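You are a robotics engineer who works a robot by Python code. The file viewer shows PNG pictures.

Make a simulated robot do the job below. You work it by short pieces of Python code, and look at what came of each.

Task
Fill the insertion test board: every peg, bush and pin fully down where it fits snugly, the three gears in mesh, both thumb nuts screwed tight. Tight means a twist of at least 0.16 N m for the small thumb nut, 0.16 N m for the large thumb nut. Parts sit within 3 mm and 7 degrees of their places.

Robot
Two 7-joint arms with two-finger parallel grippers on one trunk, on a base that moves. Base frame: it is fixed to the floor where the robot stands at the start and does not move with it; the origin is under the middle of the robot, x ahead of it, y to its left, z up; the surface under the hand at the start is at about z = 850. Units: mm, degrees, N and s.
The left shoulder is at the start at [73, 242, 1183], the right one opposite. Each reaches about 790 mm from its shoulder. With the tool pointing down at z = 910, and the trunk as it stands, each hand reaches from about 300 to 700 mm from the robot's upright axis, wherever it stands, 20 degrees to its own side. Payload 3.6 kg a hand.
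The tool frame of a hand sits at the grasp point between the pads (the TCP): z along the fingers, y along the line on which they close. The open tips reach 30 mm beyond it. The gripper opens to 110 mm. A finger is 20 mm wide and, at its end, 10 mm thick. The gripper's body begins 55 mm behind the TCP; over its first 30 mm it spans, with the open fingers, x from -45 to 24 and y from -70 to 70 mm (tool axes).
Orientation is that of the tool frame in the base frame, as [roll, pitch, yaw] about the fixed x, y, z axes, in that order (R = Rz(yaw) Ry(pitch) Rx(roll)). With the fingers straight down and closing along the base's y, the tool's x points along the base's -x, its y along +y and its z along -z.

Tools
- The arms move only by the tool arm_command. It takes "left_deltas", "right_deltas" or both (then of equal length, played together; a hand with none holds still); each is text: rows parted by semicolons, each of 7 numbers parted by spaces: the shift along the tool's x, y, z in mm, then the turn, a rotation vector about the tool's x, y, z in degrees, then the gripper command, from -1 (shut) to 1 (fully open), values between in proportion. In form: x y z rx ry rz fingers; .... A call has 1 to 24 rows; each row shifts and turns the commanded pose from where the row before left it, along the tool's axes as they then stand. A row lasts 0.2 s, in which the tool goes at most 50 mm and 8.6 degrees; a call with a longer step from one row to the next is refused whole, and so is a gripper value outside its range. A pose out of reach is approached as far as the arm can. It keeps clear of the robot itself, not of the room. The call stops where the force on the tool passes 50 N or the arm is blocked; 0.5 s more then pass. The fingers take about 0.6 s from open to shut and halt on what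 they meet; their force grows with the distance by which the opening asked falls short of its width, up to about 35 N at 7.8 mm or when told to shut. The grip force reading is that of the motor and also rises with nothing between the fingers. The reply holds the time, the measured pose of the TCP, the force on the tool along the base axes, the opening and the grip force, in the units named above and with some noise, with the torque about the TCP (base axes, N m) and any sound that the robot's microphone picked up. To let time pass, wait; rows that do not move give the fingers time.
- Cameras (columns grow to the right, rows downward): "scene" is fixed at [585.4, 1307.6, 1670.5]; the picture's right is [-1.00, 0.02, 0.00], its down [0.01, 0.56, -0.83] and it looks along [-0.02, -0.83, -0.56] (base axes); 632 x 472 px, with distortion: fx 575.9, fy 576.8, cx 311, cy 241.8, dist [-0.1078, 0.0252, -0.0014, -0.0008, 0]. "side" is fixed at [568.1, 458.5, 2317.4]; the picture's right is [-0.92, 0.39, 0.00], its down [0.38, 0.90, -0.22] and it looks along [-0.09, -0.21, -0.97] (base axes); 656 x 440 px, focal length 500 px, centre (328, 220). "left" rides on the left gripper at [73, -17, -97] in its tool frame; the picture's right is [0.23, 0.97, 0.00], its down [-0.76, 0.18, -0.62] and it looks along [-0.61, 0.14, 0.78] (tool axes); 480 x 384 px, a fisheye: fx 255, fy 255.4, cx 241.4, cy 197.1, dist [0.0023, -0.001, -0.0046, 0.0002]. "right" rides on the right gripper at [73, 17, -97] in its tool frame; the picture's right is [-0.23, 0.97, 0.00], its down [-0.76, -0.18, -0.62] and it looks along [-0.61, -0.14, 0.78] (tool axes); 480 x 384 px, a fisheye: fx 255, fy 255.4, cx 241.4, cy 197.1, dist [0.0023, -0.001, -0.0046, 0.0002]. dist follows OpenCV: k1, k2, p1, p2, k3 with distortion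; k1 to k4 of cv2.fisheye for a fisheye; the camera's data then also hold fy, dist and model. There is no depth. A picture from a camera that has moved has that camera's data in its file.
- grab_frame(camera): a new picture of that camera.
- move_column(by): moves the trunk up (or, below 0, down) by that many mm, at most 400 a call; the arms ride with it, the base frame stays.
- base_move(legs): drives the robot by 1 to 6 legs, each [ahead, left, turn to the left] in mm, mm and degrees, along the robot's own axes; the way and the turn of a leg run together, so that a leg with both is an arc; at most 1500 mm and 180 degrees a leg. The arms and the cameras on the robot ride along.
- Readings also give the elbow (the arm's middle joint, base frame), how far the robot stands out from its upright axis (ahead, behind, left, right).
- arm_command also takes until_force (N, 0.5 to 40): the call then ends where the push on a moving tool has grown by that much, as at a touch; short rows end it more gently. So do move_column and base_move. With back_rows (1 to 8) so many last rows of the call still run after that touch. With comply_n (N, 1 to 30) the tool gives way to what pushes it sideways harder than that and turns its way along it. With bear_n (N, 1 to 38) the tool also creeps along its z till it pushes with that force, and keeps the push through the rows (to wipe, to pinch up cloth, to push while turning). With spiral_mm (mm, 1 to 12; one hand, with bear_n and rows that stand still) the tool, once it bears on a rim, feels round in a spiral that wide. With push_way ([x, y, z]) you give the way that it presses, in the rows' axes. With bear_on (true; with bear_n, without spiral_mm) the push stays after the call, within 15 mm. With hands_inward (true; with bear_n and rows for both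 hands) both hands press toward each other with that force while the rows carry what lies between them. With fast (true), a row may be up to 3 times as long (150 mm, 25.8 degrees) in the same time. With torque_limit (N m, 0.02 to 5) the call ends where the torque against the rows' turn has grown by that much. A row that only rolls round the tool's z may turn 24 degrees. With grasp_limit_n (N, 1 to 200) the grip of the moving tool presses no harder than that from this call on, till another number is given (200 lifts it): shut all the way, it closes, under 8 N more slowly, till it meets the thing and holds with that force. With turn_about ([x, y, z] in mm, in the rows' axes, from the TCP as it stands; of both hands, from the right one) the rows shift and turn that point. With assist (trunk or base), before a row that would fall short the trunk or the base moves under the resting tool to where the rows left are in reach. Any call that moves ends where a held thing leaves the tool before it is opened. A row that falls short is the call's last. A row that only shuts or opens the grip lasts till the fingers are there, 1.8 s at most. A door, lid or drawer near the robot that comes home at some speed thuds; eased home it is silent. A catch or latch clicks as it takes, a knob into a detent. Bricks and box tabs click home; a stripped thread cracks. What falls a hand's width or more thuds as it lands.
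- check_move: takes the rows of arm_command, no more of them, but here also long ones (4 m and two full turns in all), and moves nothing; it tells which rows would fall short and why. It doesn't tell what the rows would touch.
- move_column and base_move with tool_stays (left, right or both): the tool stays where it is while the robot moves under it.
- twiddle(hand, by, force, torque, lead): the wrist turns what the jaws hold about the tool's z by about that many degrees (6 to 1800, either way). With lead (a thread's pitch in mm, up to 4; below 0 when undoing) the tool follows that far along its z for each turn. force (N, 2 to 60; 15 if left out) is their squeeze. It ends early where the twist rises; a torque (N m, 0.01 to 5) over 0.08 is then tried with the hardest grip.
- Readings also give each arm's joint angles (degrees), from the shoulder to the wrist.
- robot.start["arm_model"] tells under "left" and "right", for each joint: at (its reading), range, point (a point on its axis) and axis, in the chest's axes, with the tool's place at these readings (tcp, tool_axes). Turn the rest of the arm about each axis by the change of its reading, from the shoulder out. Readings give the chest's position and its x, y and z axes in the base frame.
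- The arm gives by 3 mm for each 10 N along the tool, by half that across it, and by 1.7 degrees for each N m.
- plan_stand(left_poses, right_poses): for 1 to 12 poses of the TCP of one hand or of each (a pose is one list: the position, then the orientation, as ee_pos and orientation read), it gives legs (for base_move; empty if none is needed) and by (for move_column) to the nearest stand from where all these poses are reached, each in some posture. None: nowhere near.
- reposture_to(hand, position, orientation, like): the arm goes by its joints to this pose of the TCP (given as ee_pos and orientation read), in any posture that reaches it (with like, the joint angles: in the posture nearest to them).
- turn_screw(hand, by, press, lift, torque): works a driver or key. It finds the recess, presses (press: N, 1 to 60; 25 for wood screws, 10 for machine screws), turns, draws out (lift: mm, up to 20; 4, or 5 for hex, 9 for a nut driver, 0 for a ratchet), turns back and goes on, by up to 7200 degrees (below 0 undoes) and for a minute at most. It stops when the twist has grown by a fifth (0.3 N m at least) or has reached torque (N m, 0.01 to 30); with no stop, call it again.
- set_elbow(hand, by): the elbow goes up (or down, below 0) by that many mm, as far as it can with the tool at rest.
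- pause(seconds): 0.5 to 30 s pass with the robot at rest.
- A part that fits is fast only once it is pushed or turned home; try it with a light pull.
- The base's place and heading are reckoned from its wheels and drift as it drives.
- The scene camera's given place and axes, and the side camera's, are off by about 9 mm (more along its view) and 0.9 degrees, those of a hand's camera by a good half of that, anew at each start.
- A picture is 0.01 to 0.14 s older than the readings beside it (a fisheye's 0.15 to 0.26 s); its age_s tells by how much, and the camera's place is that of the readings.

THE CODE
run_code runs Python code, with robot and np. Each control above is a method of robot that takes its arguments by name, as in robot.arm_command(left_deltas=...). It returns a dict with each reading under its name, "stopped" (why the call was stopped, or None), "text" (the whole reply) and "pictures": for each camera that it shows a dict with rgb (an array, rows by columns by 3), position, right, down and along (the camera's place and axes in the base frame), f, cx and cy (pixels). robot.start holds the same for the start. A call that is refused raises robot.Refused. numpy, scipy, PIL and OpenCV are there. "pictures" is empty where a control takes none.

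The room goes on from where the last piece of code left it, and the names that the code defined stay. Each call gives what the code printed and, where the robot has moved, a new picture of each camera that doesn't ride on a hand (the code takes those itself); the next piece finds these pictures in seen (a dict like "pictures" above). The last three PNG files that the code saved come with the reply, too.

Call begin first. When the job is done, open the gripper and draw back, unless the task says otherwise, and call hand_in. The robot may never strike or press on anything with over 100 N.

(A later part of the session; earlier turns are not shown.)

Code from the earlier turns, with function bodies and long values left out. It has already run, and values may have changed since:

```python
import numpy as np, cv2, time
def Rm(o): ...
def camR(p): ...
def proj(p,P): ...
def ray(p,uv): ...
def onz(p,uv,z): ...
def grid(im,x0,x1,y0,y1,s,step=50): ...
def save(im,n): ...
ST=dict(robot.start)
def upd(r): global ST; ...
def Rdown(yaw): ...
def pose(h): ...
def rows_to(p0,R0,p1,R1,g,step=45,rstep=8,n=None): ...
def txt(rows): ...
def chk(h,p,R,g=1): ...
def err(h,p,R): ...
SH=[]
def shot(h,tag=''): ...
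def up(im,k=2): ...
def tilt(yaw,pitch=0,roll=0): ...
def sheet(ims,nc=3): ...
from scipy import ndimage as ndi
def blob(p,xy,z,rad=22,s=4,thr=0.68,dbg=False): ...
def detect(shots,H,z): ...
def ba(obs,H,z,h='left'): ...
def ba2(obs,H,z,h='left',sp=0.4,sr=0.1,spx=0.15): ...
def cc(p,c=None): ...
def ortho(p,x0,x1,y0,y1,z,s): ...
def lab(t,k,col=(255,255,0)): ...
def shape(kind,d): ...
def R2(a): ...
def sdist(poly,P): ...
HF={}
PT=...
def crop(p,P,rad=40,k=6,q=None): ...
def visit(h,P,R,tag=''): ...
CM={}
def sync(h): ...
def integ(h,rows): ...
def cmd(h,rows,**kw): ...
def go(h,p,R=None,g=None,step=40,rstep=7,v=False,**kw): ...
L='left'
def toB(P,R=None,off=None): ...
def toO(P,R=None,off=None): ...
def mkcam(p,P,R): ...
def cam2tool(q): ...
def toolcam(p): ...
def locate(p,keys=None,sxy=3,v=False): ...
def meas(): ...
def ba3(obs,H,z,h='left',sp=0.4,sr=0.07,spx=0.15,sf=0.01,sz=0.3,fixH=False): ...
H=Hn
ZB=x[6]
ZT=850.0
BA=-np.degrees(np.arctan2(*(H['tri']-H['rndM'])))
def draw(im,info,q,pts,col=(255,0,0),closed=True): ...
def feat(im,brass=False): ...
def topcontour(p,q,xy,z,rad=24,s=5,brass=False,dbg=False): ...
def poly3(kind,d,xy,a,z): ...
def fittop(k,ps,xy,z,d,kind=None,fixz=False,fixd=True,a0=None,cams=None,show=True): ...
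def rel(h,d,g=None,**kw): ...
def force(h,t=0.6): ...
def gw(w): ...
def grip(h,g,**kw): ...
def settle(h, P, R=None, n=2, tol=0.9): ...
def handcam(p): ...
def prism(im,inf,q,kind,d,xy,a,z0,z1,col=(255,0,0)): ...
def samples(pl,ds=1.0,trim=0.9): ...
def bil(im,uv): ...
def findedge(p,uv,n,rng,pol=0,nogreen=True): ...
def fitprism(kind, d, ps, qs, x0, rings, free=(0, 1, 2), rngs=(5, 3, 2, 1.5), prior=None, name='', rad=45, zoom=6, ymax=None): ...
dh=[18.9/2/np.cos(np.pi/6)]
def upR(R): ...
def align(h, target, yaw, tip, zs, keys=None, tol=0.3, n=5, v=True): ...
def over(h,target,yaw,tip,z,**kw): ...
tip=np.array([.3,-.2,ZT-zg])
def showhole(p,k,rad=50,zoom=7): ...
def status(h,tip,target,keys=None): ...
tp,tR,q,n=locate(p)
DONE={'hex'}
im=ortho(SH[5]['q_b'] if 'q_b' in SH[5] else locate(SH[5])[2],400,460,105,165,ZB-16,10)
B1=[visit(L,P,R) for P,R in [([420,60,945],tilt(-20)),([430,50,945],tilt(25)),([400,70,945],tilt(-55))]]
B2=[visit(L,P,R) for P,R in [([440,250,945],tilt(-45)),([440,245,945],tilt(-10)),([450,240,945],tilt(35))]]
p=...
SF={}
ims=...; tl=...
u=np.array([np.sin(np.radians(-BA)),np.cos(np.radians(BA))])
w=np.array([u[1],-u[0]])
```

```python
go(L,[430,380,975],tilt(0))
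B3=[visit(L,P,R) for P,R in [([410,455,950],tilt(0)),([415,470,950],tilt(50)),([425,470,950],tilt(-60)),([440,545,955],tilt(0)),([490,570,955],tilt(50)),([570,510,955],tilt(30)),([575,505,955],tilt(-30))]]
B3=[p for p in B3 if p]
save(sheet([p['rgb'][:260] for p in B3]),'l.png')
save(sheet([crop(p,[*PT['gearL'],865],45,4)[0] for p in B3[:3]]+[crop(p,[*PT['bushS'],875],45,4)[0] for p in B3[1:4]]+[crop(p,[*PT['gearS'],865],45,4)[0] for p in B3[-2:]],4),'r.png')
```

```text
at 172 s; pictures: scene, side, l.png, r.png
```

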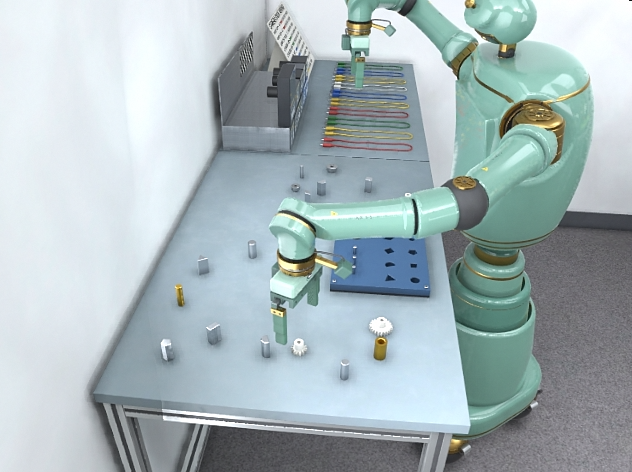

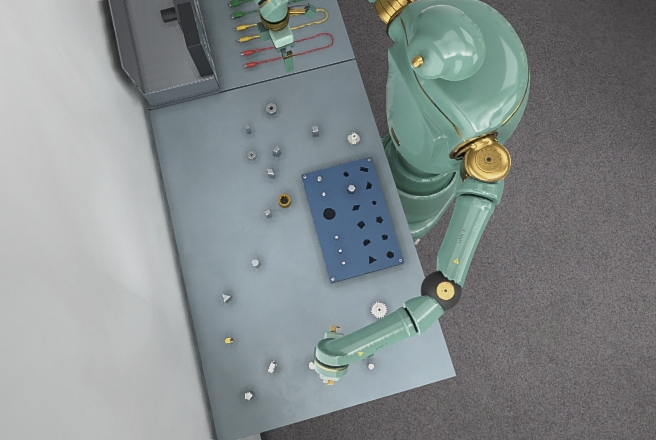

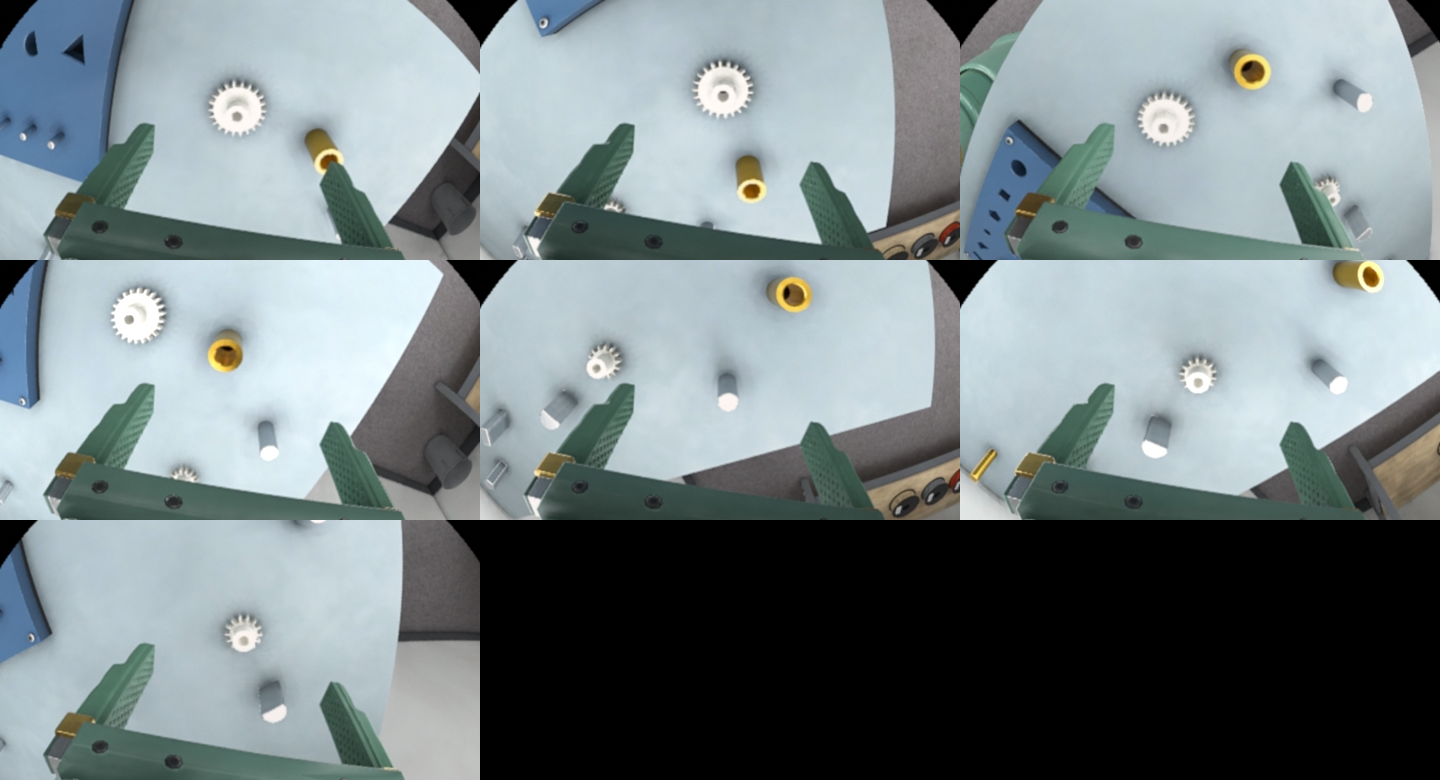

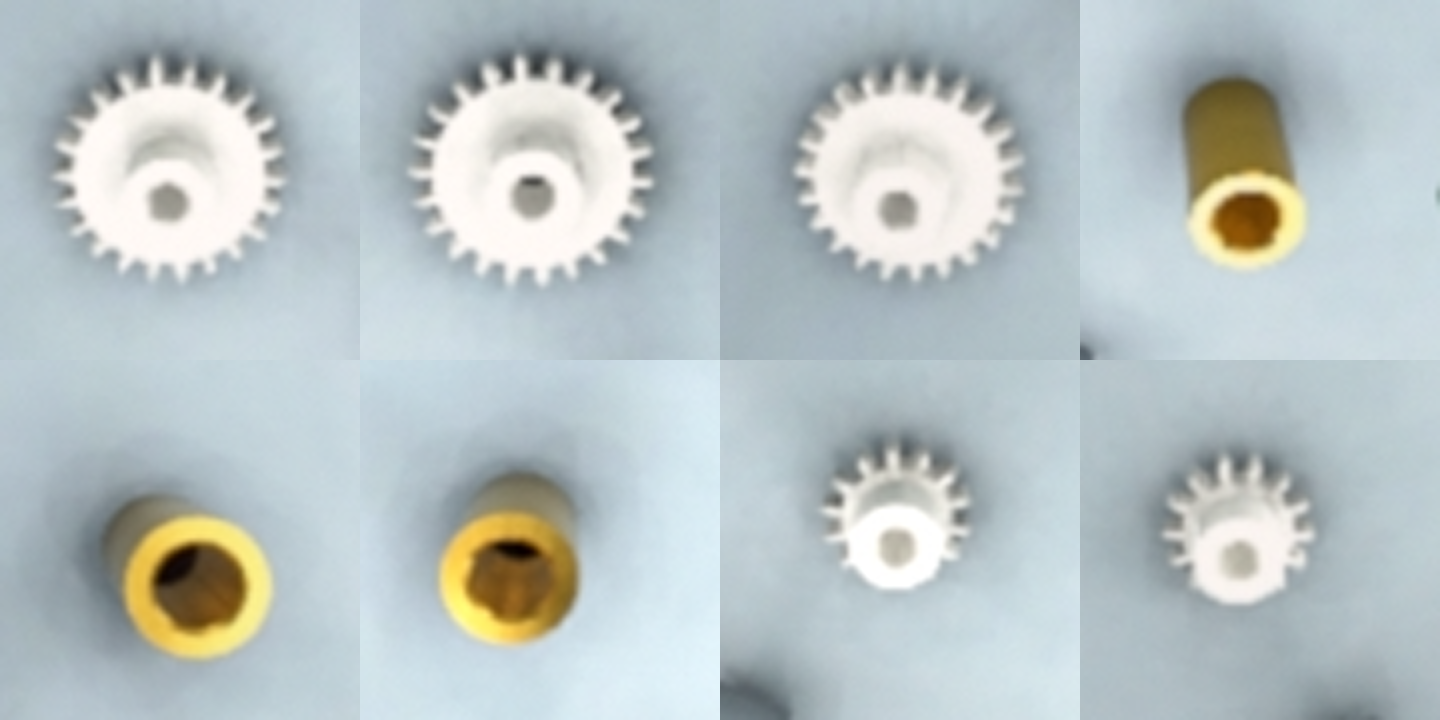

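```python
def tri(qs,uvs):
    A=np.zeros((3,3));b=np.zeros(3)
    for q,uv in zip(qs,uvs):
        d=ray(q,uv)[0]; M=np.eye(3)-np.outer(d,d); A+=M; b+=M@q['position']
    return np.linalg.solve(A,b)
def unc(p,P,rad,k,uv): 
    _,inf=crop(p,P,rad,k); return (np.array(uv)+.5)/k-.5+inf[:2]
gl=tri([cc(p) for p in B3[:3]],[unc(p,[*PT['gearL'],865],45,4,uv) for p,uv in zip(B3[:3],[(169,203),(172,198),(178,210)])]); print(gl)
bs=tri([cc(p) for p in B3[1:4]],[unc(p,[*PT['bushS'],875],45,4,uv) for p,uv in zip(B3[1:4],[(167,221),(198,228),(149,219)])]); print(bs)
gs=tri([cc(p) for p in B3[-2:]],[unc(p,[*PT['gearS'],865],45,4,uv) for p,uv in zip(B3[-2:],[(177,187),(159,200)])]); print(gs)
x,i1=fitprism('rnd',[8],B3[:3],[cc(p) for p in B3[:3]],[*gl[:2],0,0,0],[(gl[2],'all',1)],free=(0,1,3,4),name='gearL',rad=36,zoom=5,rngs=(3,2,1.5)); GL=np.r_[x[:2],gl[2]+x[3]]
x,i2=fitprism('rnd',[22],B3[1:5],[cc(p) for p in B3[1:5]],[*bs[:2],0,0,0],[(bs[2],'all',0)],free=(0,1,3,4),name='bushS',rad=36,zoom=5,rngs=(3,2,1.5)); BS=np.r_[x[:2],bs[2]+x[3]]
x,i3=fitprism('rnd',[8],B3[-2:],[cc(p) for p in B3[-2:]],[*gs[:2],0,0,0],[(gs[2],'all',1)],free=(0,1,3,4),name='gearS',rad=36,zoom=5,rngs=(3,2,1.5)); GS=np.r_[x[:2],gs[2]+x[3]]
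x,i4=fitprism('rnd',[35],SH[9:11],[cc(p) for p in SH[9:11]],[535,46,0,0,0],[(880,'all',0)],free=(0,1,3,4),name='bushL',rad=36,zoom=5,rngs=(6,4,3,2,1.5)); BL=np.r_[x[:2],880+x[3]]
print(GL,BS,GS,BL)
save(sheet(i1+i2+i3+i4,4),'l.png')
def oc(p,P,z,r,s,q=None): return ortho(q or cc(p),P[0]-r,P[0]+r,P[1]-r,P[1]+r,z,s)
save(sheet([oc(p,BS,BS[2],15,12) for p in B3[1:5]]+[oc(p,GL,858,30,6) for p in B3[:2]]+[oc(p,GS,858,30,6) for p in B3[-2:]]+[oc(p,BL,BL[2],22.5,8) for p in SH[9:11]]+[oc(p,GS,GS[2],15,12) for p in B3[-2:]],4),'r.png')
```

```text
[406.61802378 448.52488918 874.93402252]
[418.91938065 525.92863781 891.77631193]
[573.76520981 506.29098163 879.63429085]
gearL fit [406.48 448.88   0.     0.47  -0.07] n 133 mad 0.19
bushS fit [419.11 526.02   0.    -0.54   0.98] n 179 mad 0.22
gearS fit [573.89 506.14   0.     0.02  -0.25] n 100 mad 0.18
bushL fit [534.9   45.84   0.    -2.09   0.37] n 93 mad 0.16
[406.47753307 448.8838183  875.40651717] [419.10702872 526.02215426 891.23163192] [573.88531564 506.14093707 879.65860657] [534.89562923  45.84249595 877.90650671]
at 172 s; pictures: l.png, r.png
```

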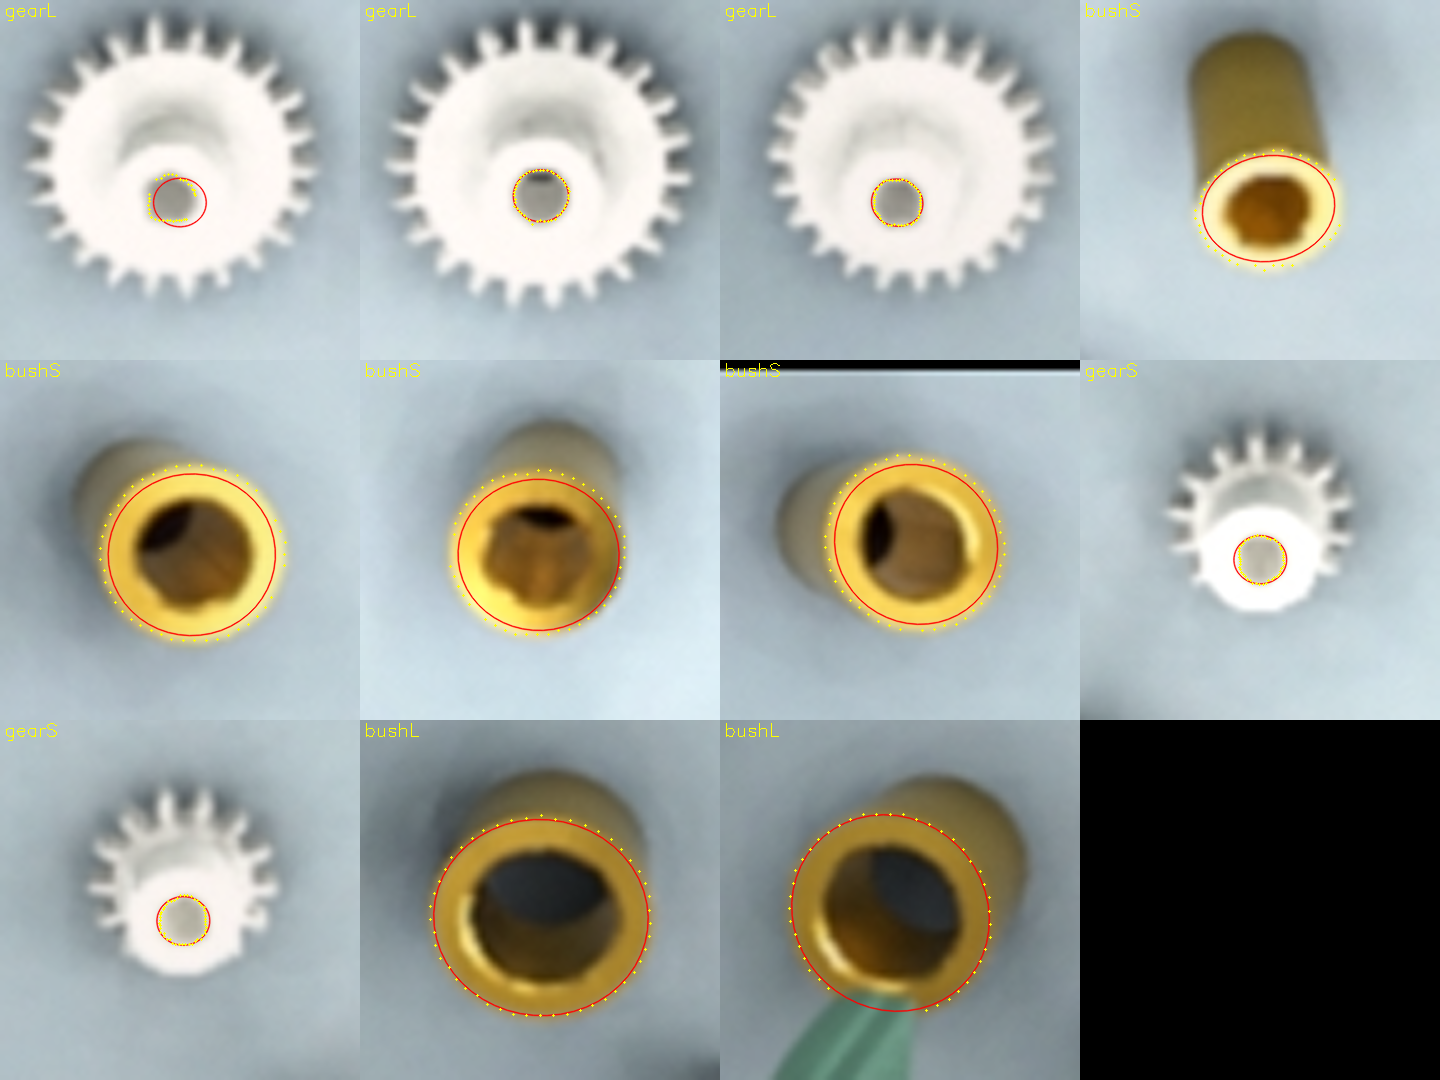

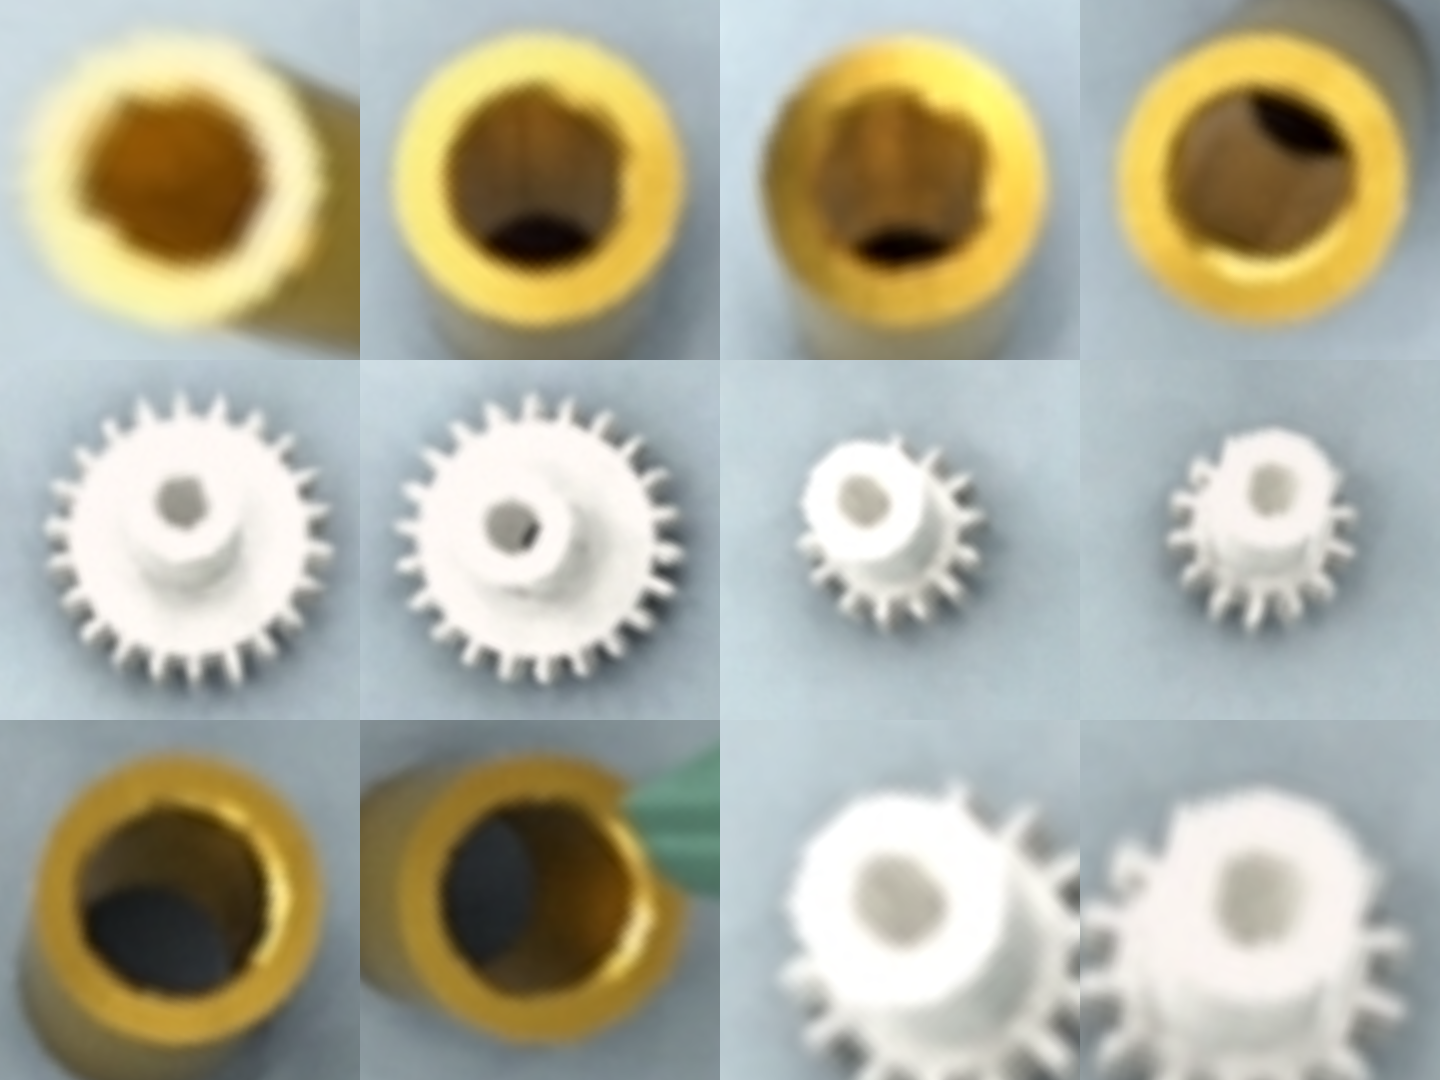

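```python
def yawof(R): M=upR(R); return np.degrees(np.arctan2(M[1,0],M[0,0]))
def safe(h,z=975):
    if CM[h][0][2]<z-1: go(h,[*CM[h][0][:2],z],step=25)
def approach(h,xy,yaw,zg,opening,zh=None):
    R=tilt(yaw); zh=zh or max(zg+45,945)
    go(h,[*xy[:2],max(CM[h][0][2],zh)],R,g=gw(opening)); go(h,[*xy[:2],zh],R)
    return settle(h,[*xy[:2],zh],R,n=1)
def center(h,fit,zg,yaw,tolxy=.5,n=3,off=(0,0)):
    # fit(p,q)->(xy,ims) in reading frame; lower to zg and centre on the part
    for i in range(n+1):
        p=shot(h); q=cc(p); tp,tR=cam2tool(q); xy,ims=fit(p,q); e=np.r_[xy[:2]-tp[:2]-R2(yaw)@np.array(off),zg-tp[2]]; print(' centre',e.round(2))
        if (np.abs(e[:2]).max()<tolxy and abs(e[2])<1.2) or i==n: break
        if np.abs(e[:2]).max()>6: print('BIG offset'); break
        r=rel(h,e,step=10,until_force=6) if abs(e[2])>5 else rel(h,e)
        if r['stopped']: break
    return p,ims,xy
def circfit(xy,z,d,pol,name='',rngs=(4,3,2,1.5),ymax=None):
    st={'xy':np.array(xy[:2],float)}
    def f(p,q):
        x,ims=fitprism('rnd',[d],[p],[q],[*st['xy'],0,0,0],[(z,'all',pol)],free=(0,1,4),name=name,rad=50,zoom=5,rngs=rngs,prior=[10,10,1,1,.3]); st['xy']=x[:2]; return x[:2],ims
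    return f
safe(L); pa=approach(L,GL,-10,893,42)
p,ims,xy=center(L,circfit(GL,877.5,8,1,'gearL'),894,-10)
x,i2=fitprism('rnd',[8],B3[1:3]+[pa,p],[cc(p) for p in B3[1:3]+[pa,p]],[*xy,0,0,0],[(877,'all',1)],free=(0,1,3,4),name='gearL',rad=50,zoom=5,rngs=(3,2,1.5))
save(sheet(ims+i2[-2:]),'l.png')
```

```text
gearL fit [405.18 447.23   0.     0.    -0.19] n 51 mad 0.15
 centre [ -0.19  -1.49 -51.03]
gearL fit [405.09 447.51   0.     0.     0.07] n 51 mad 0.13
 centre [ 0.88  0.55 -0.2 ]
gearL fit [405.05 447.57   0.     0.     0.19] n 51 mad 0.11
 centre [0.45 0.55 0.3 ]
gearL fit [404.68 448.22   0.     0.     0.04] n 51 mad 0.15
 centre [-0.38 -0.56 -0.11]
gearL fit [406.49 448.59   0.    -2.24  -0.04] n 191 mad 0.36
at 182 s; pictures: scene, side, l.png
```

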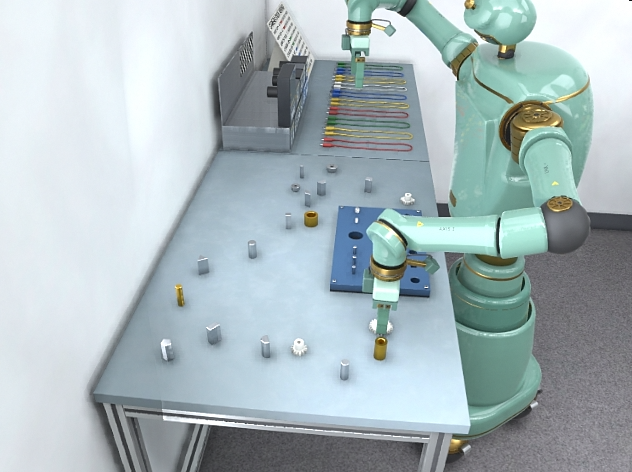

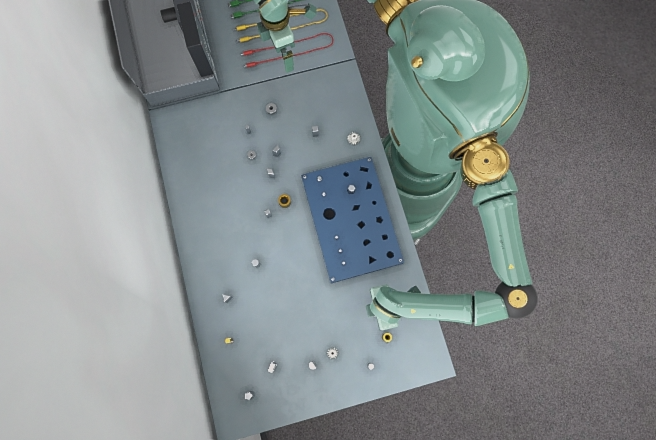

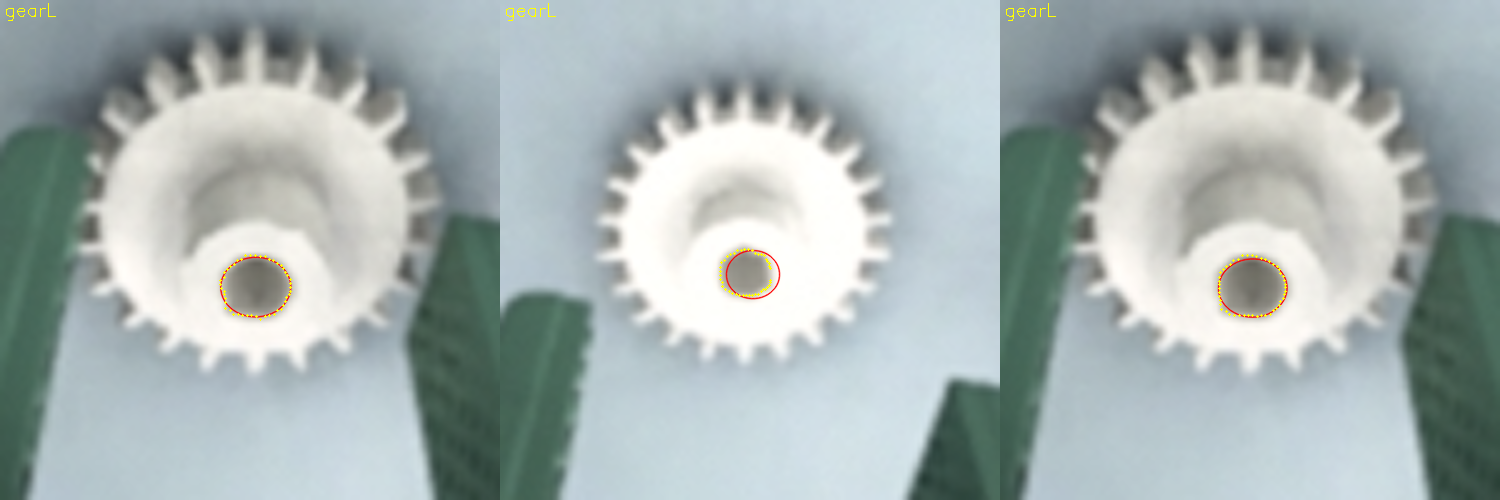

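```python
def close_lift(h,dz=60,**kw):
    pb=shot(h); r=grip(h,-1,**kw); F=force(h); p3=shot(h); zg=np.mean([cam2tool(cc(p))[0][2] for p in (pb,p3)])
    print('gap',ST[h+'_finger_gap'],'grip',ST[h+'_finger_force'],'F',F,'zg',zg.round(2))
    rel(h,[0,0,8],step=4); rel(h,[0,0,dz-8],step=20); p4=shot(h); print('gap',ST[h+'_finger_gap'])
    return zg,p4
rel(L,[.5,0,0]); zg,p4=close_lift(L)
qh=handcam(p4); zb=ZT-zg
ims=[]
for hz in (24,26,28):
    x,i1=fitprism('rnd',[8],[p4],[qh],[0,0,0,0,0],[(zb+hz,'all',1)],free=(0,1,4),name='hub%d'%hz,rad=60,zoom=5,rngs=(4,3,2,1.5))
def gearfit(p,q,xy,z,n,rt,rad=None):
    # teeth ring: returns phase (deg) of a tooth and strength, from polar sampling just outside the root
    a=np.arange(720)*np.pi/360; out=[]
    P=np.c_[xy[0]+rt*np.cos(a),xy[1]+rt*np.sin(a),np.full(720,z)]
    v=bil(p['rgb'].astype(np.float32),proj(q,P)[None])[0]; return a,v
tl=[]
for hz in (0,8,10):
    t=np.ascontiguousarray(oc(p4,[0,0],zb+hz,30,9,qh))
    for r_ in (24,19.5,9): cv2.circle(t,(270,270),int(r_*9),(255,0,0),1)
    tl.append(lab(t,hz))
save(sheet(tl),'r.png'); save(i1[0],'l.png')
```

```text
gap 16.9 grip 34.7 F [ 0.    0.08 -0.23] zg 893.67
gap 16.9
hub24 fit [ 2.47 -0.05  0.    0.    0.22] n 51 mad 0.14
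hub26 fit [ 1.26 -0.35  0.    0.    0.16] n 51 mad 0.13
hub28 fit [ 0.06 -0.67  0.    0.    0.08] n 51 mad 0.12
at 187 s; pictures: scene, side, r.png, l.png
```

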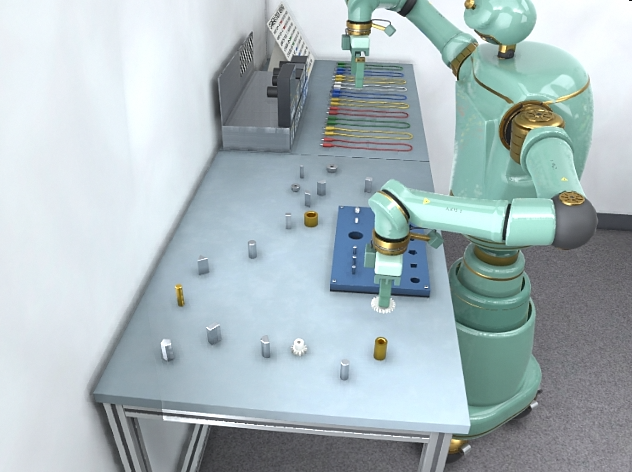

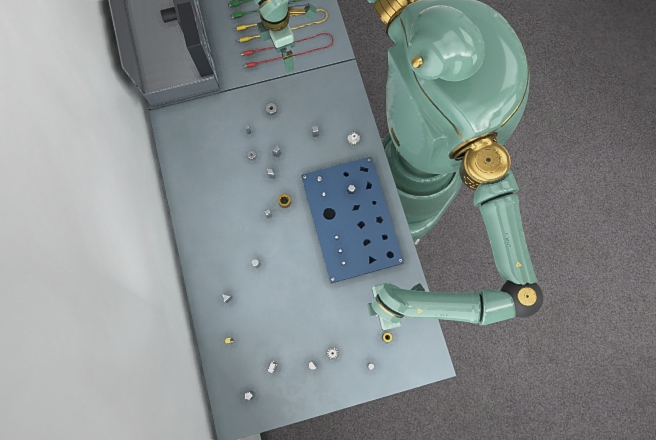

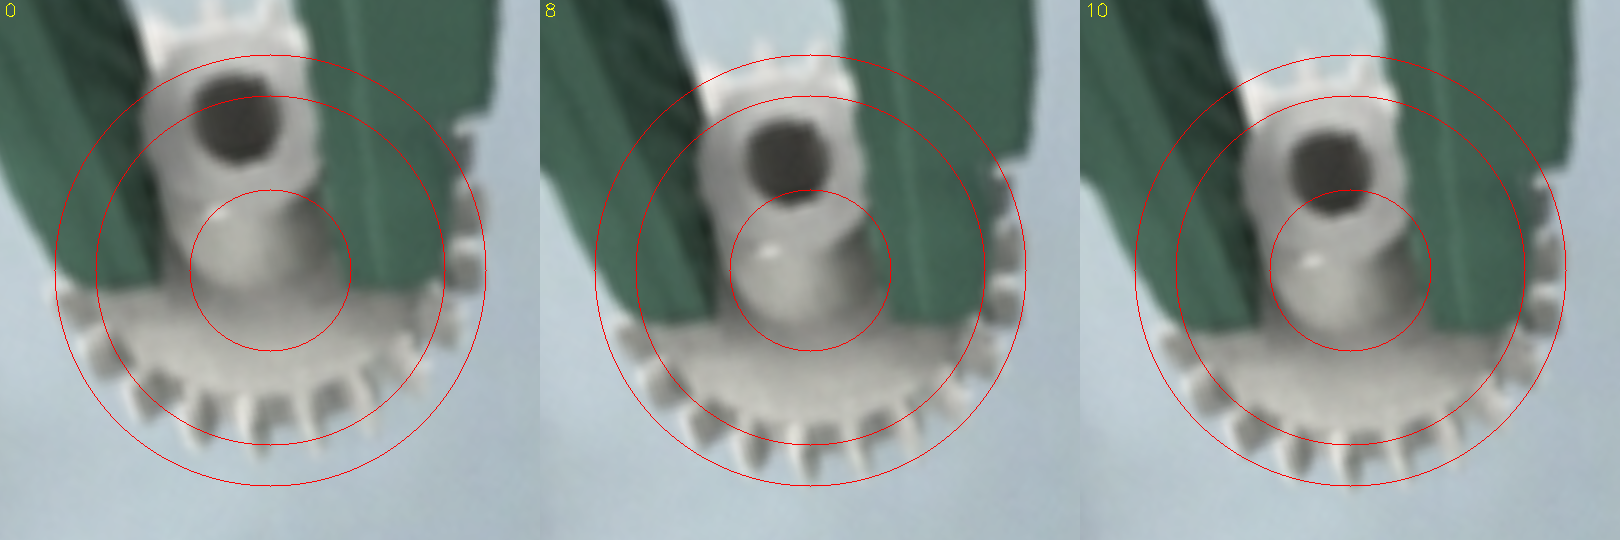

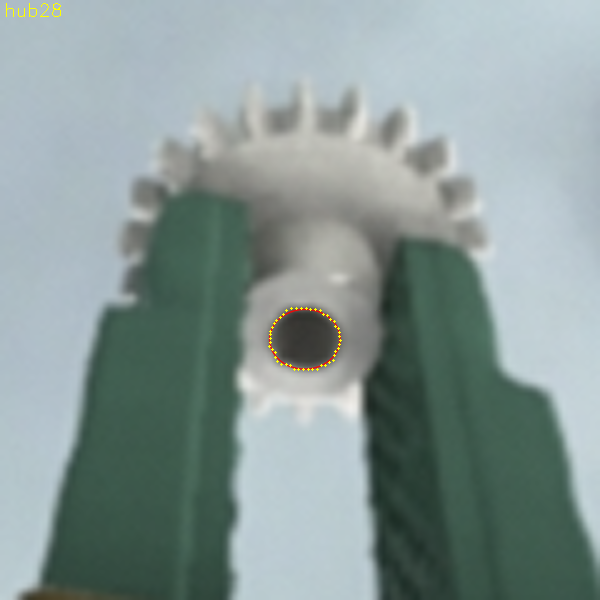

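```python
for k,uu in (('s1',77.4),('s2',118.0),('s3',154.6)): SF[k][:2]=H['big']+u*uu+w*0.1; SF[k][2]=891.8
def lower(h,dist,f=8,step=1.0,lat=(0,0)): return rel(h,[lat[0],lat[1],-dist],step=step,until_force=f)
tip=np.array([1.6,-.1,zb]); yaw=-10; T=SF['s2']
over(L,T,yaw,tip,925); over(L,T,yaw,tip,903,step=12)
pa,tp,tR,e=align(L,T,yaw,tip,894.5)
r=lower(L,8,8); d,F,p=status(L,tip,T)
if not r['stopped']: r=lower(L,19,10); d,F,p=status(L,tip,T)
save(np.hstack([crop(q_,[*T[:2],895],70,5,q_['q_b'])[0] for q_ in (pa,p)]),'l.png')
```

```text
align 2 [ 3.81 -0.24 -8.24] [0.09 0.2  0.15]
 align 2 [-1.35  0.71 -0.28] [0.11 0.17 0.13]
 align 2 [-0.14 -0.48 -0.23] [0.15 0.18 0.14]
 align 2 [-0.58  0.52 -0.68] [0.13 0.21 0.15]
 align 2 [-0.01  0.5  -0.12] [0.13 0.2  0.16]
 align 2 [ 0.49 -0.57 -0.63] [0.13 0.24 0.16]
depth -14.9 off [-0.08 -0.07] F [ 2.03 -1.14  0.26] M [0.0, -0.14, -0.03] gap 16.9 n 2
go err (array([ 2.58,  0.88, -4.58]), array([0.07, 0.39, 0.1 ]))
depth 0.7 off [-0.11 -0.1 ] F [1.21 0.55 8.8 ] M [0.04, 0.07, 0.0] gap 16.9 n 2
at 203 s; pictures: scene, side, l.png
```

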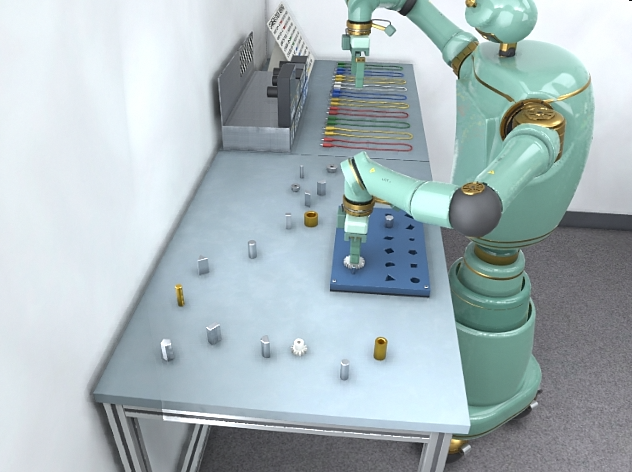

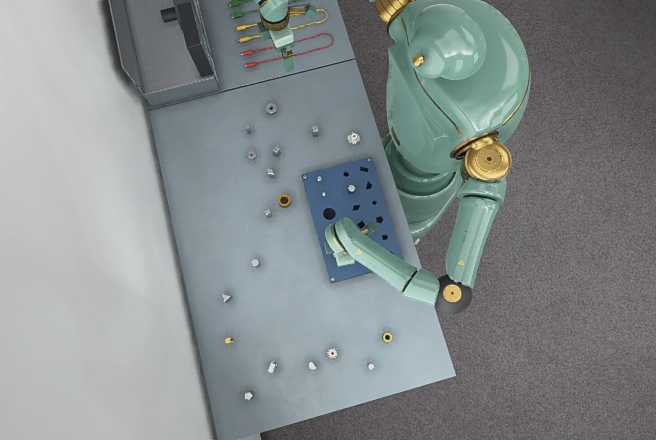

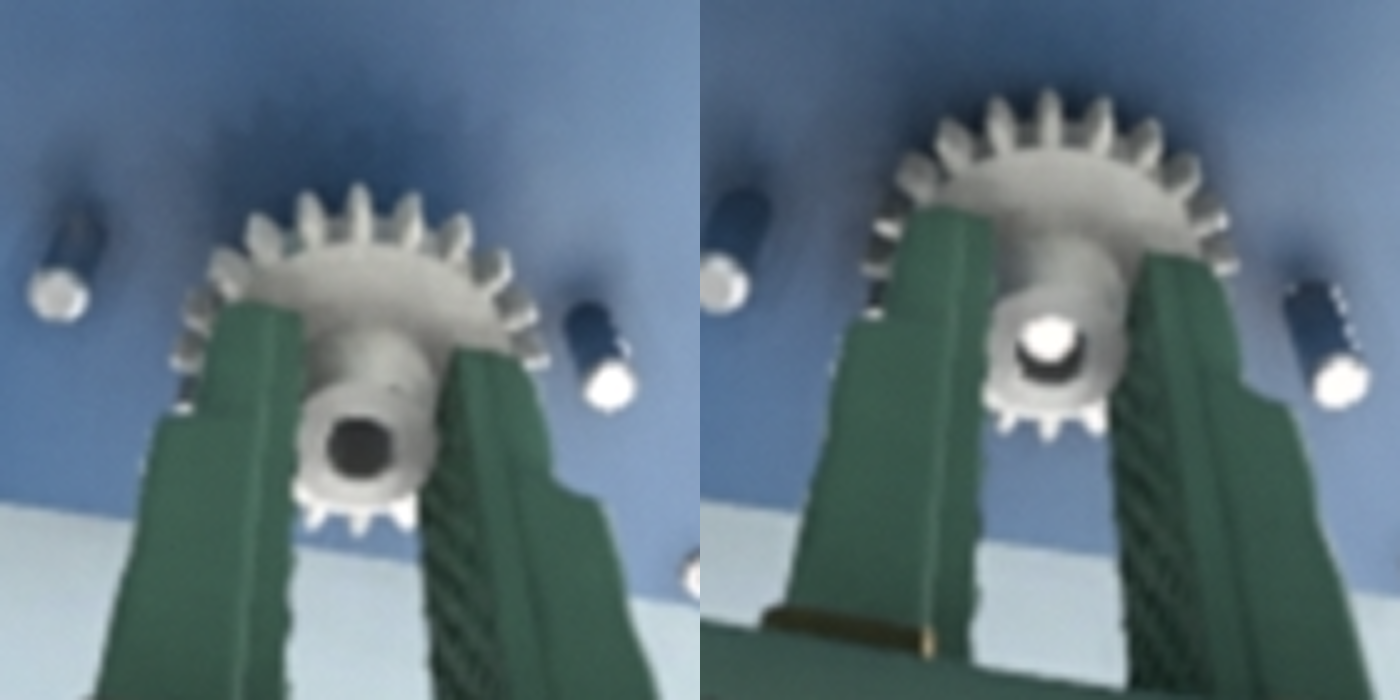

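```python
def release(h,opening,dz=45,back=2.5):
    if back: rel(h,[0,0,back],step=2)
    grip(h,gw(opening)); rel(h,[0,0,8],step=4); rel(h,[0,0,dz-8],step=15)
release(L,34,dz=35); DONE.add('gearL')
def phase(p,q,xy,z,n,r,a0=0,a1=360,show=None):
    a=np.radians(np.arange(a0,a1,.5)); acc=0; tot=0
    for rr in r:
        P=np.c_[xy[0]+rr*np.cos(a),xy[1]+rr*np.sin(a),np.full(len(a),z)]
        v=bil(p['rgb'].astype(np.float32),proj(q,P)[None])[0]; ok=~((v[:,1]>v[:,2]+7)&(v[:,1]>v[:,0]+7)); ok=ndi.binary_erosion(ok,iterations=8,border_value=1)
        s=v[:,0]-ndi.uniform_filter1d(v[:,0],int(720/n),mode='nearest'); acc=acc+(s*ok*np.exp(1j*n*a)).sum(); tot+=ok.sum()
    return np.degrees(np.angle(acc))/n,abs(acc)/max(tot,1)
def showteeth(p,q,xy,z,n,ph,rt,r=30,s=9):
    t=np.ascontiguousarray(oc(p,xy,z,r,s,q))
    for i in range(n):
        a=np.radians(ph+360*i/n); f=lambda rr:(int(round((r-rr*np.sin(a))*s)),int(round((r-rr*np.cos(a))*s))); cv2.line(t,f(rt-5),f(rt+1),(255,0,0),1)
    return t
p=shot(L); q=locate(p,v=True)[2]
for n in (20,21,22,23,24): print(n,phase(p,q,SF['s2'],ZB+10,n,[20.5,21.2]))
phL=phase(p,q,SF['s2'],ZB+10,22,[20.5,21.2])[0]; t1=showteeth(p,q,SF['s2'],ZB+10,22,phL,24)
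x,i1=fitprism('rnd',[8],[p],[q],[*SF['s2'][:2],0,0,0],[(ZB+26,'all',1)],free=(3,4),name='hub',rad=50,zoom=5,rngs=(3,2,1.5))
safe(L); pa=approach(L,GS,0,894,42)
p,ims,xy=center(L,circfit(np.array([575.,506.5]),875.5,8,1,'gearS'),894,0)
for n in (12,13,14,15,16): print(n,phase(p,cc(p),xy,860,n,[12.5,13.2]))
save(t1,'l.png'); save(ims[0],'r.png')
```

```text
locate ['big', 'tri'] corr [-0.06  0.1  -0.37  0.02  0.01 -0.01] res 0.01
20 (np.float64(2.102461527598342), np.float64(4.0705807322737115))
21 (np.float64(3.607879162418134), np.float64(6.257345661011982))
22 (np.float64(3.2097939443623216), np.float64(23.724213652470624))
23 (np.float64(-6.02649963483924), np.float64(8.735239482035707))
24 (np.float64(2.270959979095108), np.float64(3.298041032963171))
hub fit [443.95 252.7    0.    -2.7    0.19] n 40 mad 0.13
gearS fit [574.91 506.34   0.     0.    -0.2 ] n 51 mad 0.15
 centre [  0.68   0.37 -50.1 ]
gearS fit [575.2  505.4    0.     0.     0.08] n 51 mad 0.22
 centre [ 2.63 -0.72  0.75]
gearS fit [575.62 504.63   0.     0.     0.32] n 50 mad 0.19
 centre [ 0.68  0.55 -0.23]
gearS fit [575.85 506.32   0.     0.     0.24] n 51 mad 0.33
 centre [-0.1  -0.19 -1.68]
12 (np.float64(6.590970593240399), np.float64(5.759902771519331))
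13 (np.float64(4.9452336731520035), np.float64(5.570264659931101))
14 (np.float64(-5.361344667740792), np.float64(11.847974378043924))
15 (np.float64(8.605343262481881), np.float64(5.706603807269759))
16 (np.float64(-9.564476259383799), np.float64(3.826612658759115))
at 217 s; pictures: scene, side, l.png, r.png
```

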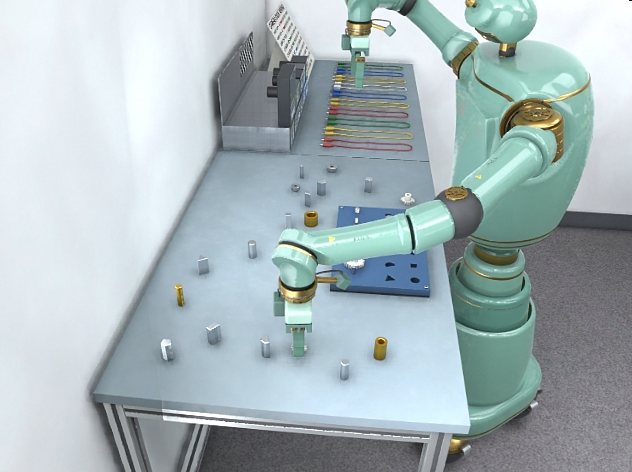

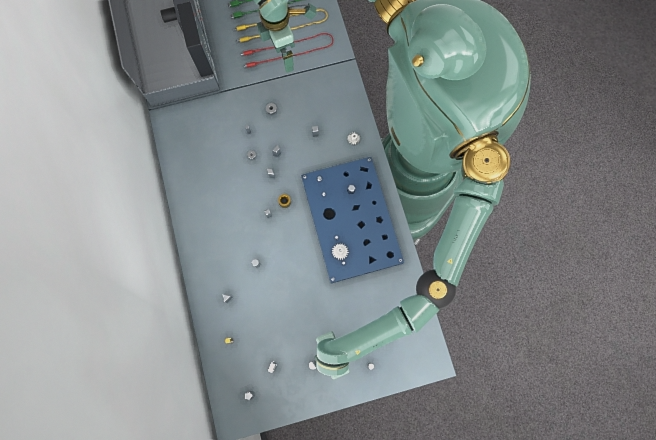

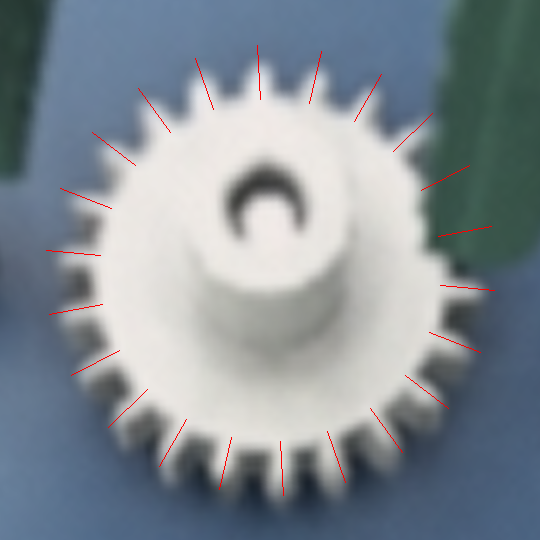

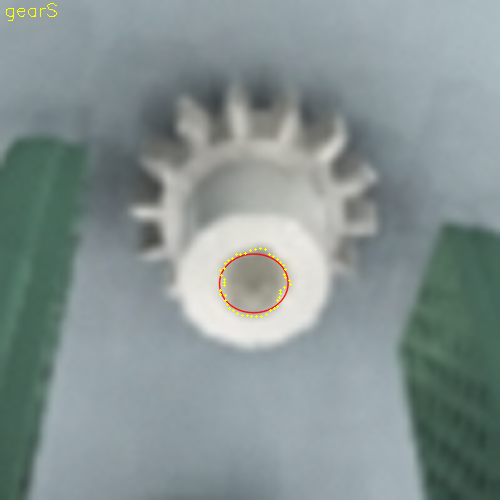

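```python
rel(L,[0,0,-1.2]); zg,p4=close_lift(L)
qh=handcam(p4); zb=ZT-zg
x,i1=fitprism('rnd',[8],[p4],[qh],[0,0,0,0,0],[(zb+25.3,'all',1)],free=(0,1,4),name='hub',rad=60,zoom=5,rngs=(4,3,2,1.5))
cS=x[:2].copy()
print(phase(p4,qh,cS,zb+10,14,[12.5,13.2],110,250))
phS=phase(p4,qh,cS,zb+10,14,[12.5,13.2],110,250)[0]
t=showteeth(p4,qh,cS,zb+10,14,phS,16,r=22,s=12); cv2.circle(t,(264,264),int(11.5*12),(255,255,0),1)
save(t,'l.png'); save(i1[0],'r.png')
```

```text
gap 16.8 grip 35.7 F [0.04 0.29 1.59] zg 893.38
gap 16.8
hub fit [ 0.27 -0.56  0.    0.    0.07] n 51 mad 0.19
(np.float64(-9.272482962726523), np.float64(8.140125073710694))
at 222 s; pictures: scene, side, l.png, r.png
```

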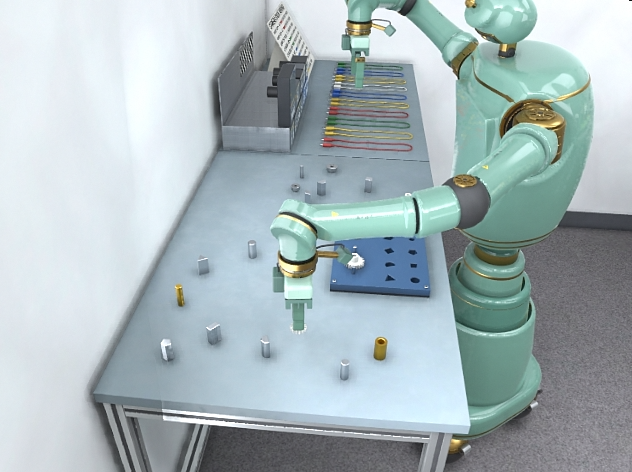

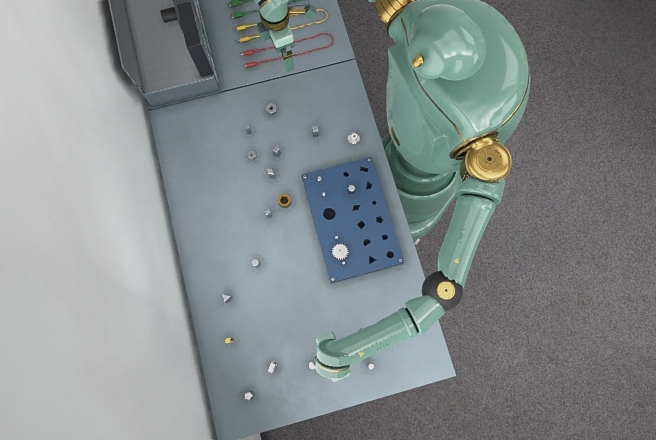

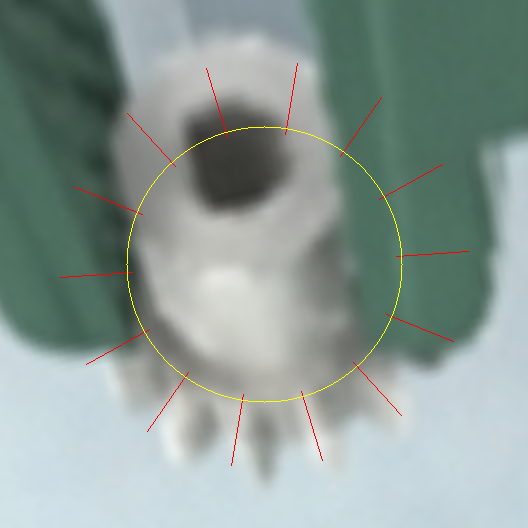

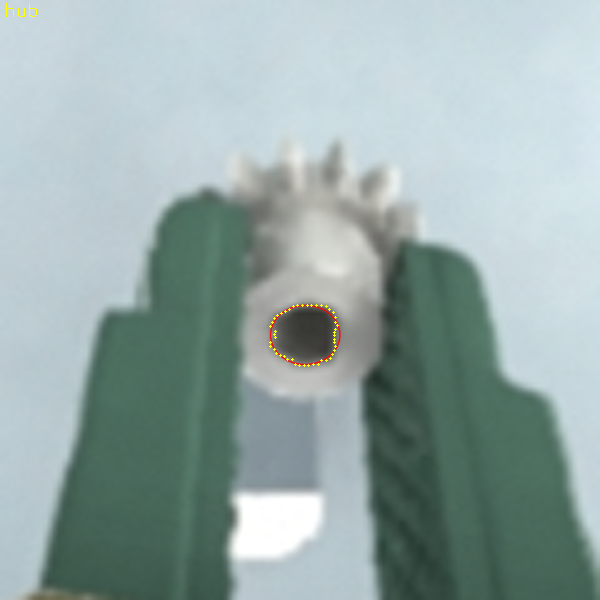

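```python
tip=np.array([cS[0],-.3,zb]); T=SF['s3']; yaw=-33.2
over(L,T,yaw,tip,935); p=shot(L); q=locate(p,v=True)[2]; qh=handcam(p)
for z_,rr in ((0,[13,14]),(10,[13,14,15])): print(z_,phase(p,qh,cS,zb+z_,14,rr,125,235))
ph0=phase(p,qh,cS,zb+5,14,[14.5,15.2],125,235); print(ph0)
t=[showteeth(p,qh,cS,zb+z_,14,-4,16,r=22,s=12) for z_ in (0,10)]
save(np.hstack(t),'l.png'); save(up(p['rgb']),'r.png')
```

```text
locate ['half', 'dia', 'big', 'sqL', 'trap'] corr [ 0.26  0.33  0.3  -0.01 -0.01  0.01] res 0.07
0 (np.float64(-5.294238323693036), np.float64(4.063112867075613))
10 (np.float64(-8.66186549443662), np.float64(9.485608531443665))
(np.float64(-5.833046911436478), np.float64(15.26251386462575))
at 225 s; pictures: scene, side, l.png, r.png
```

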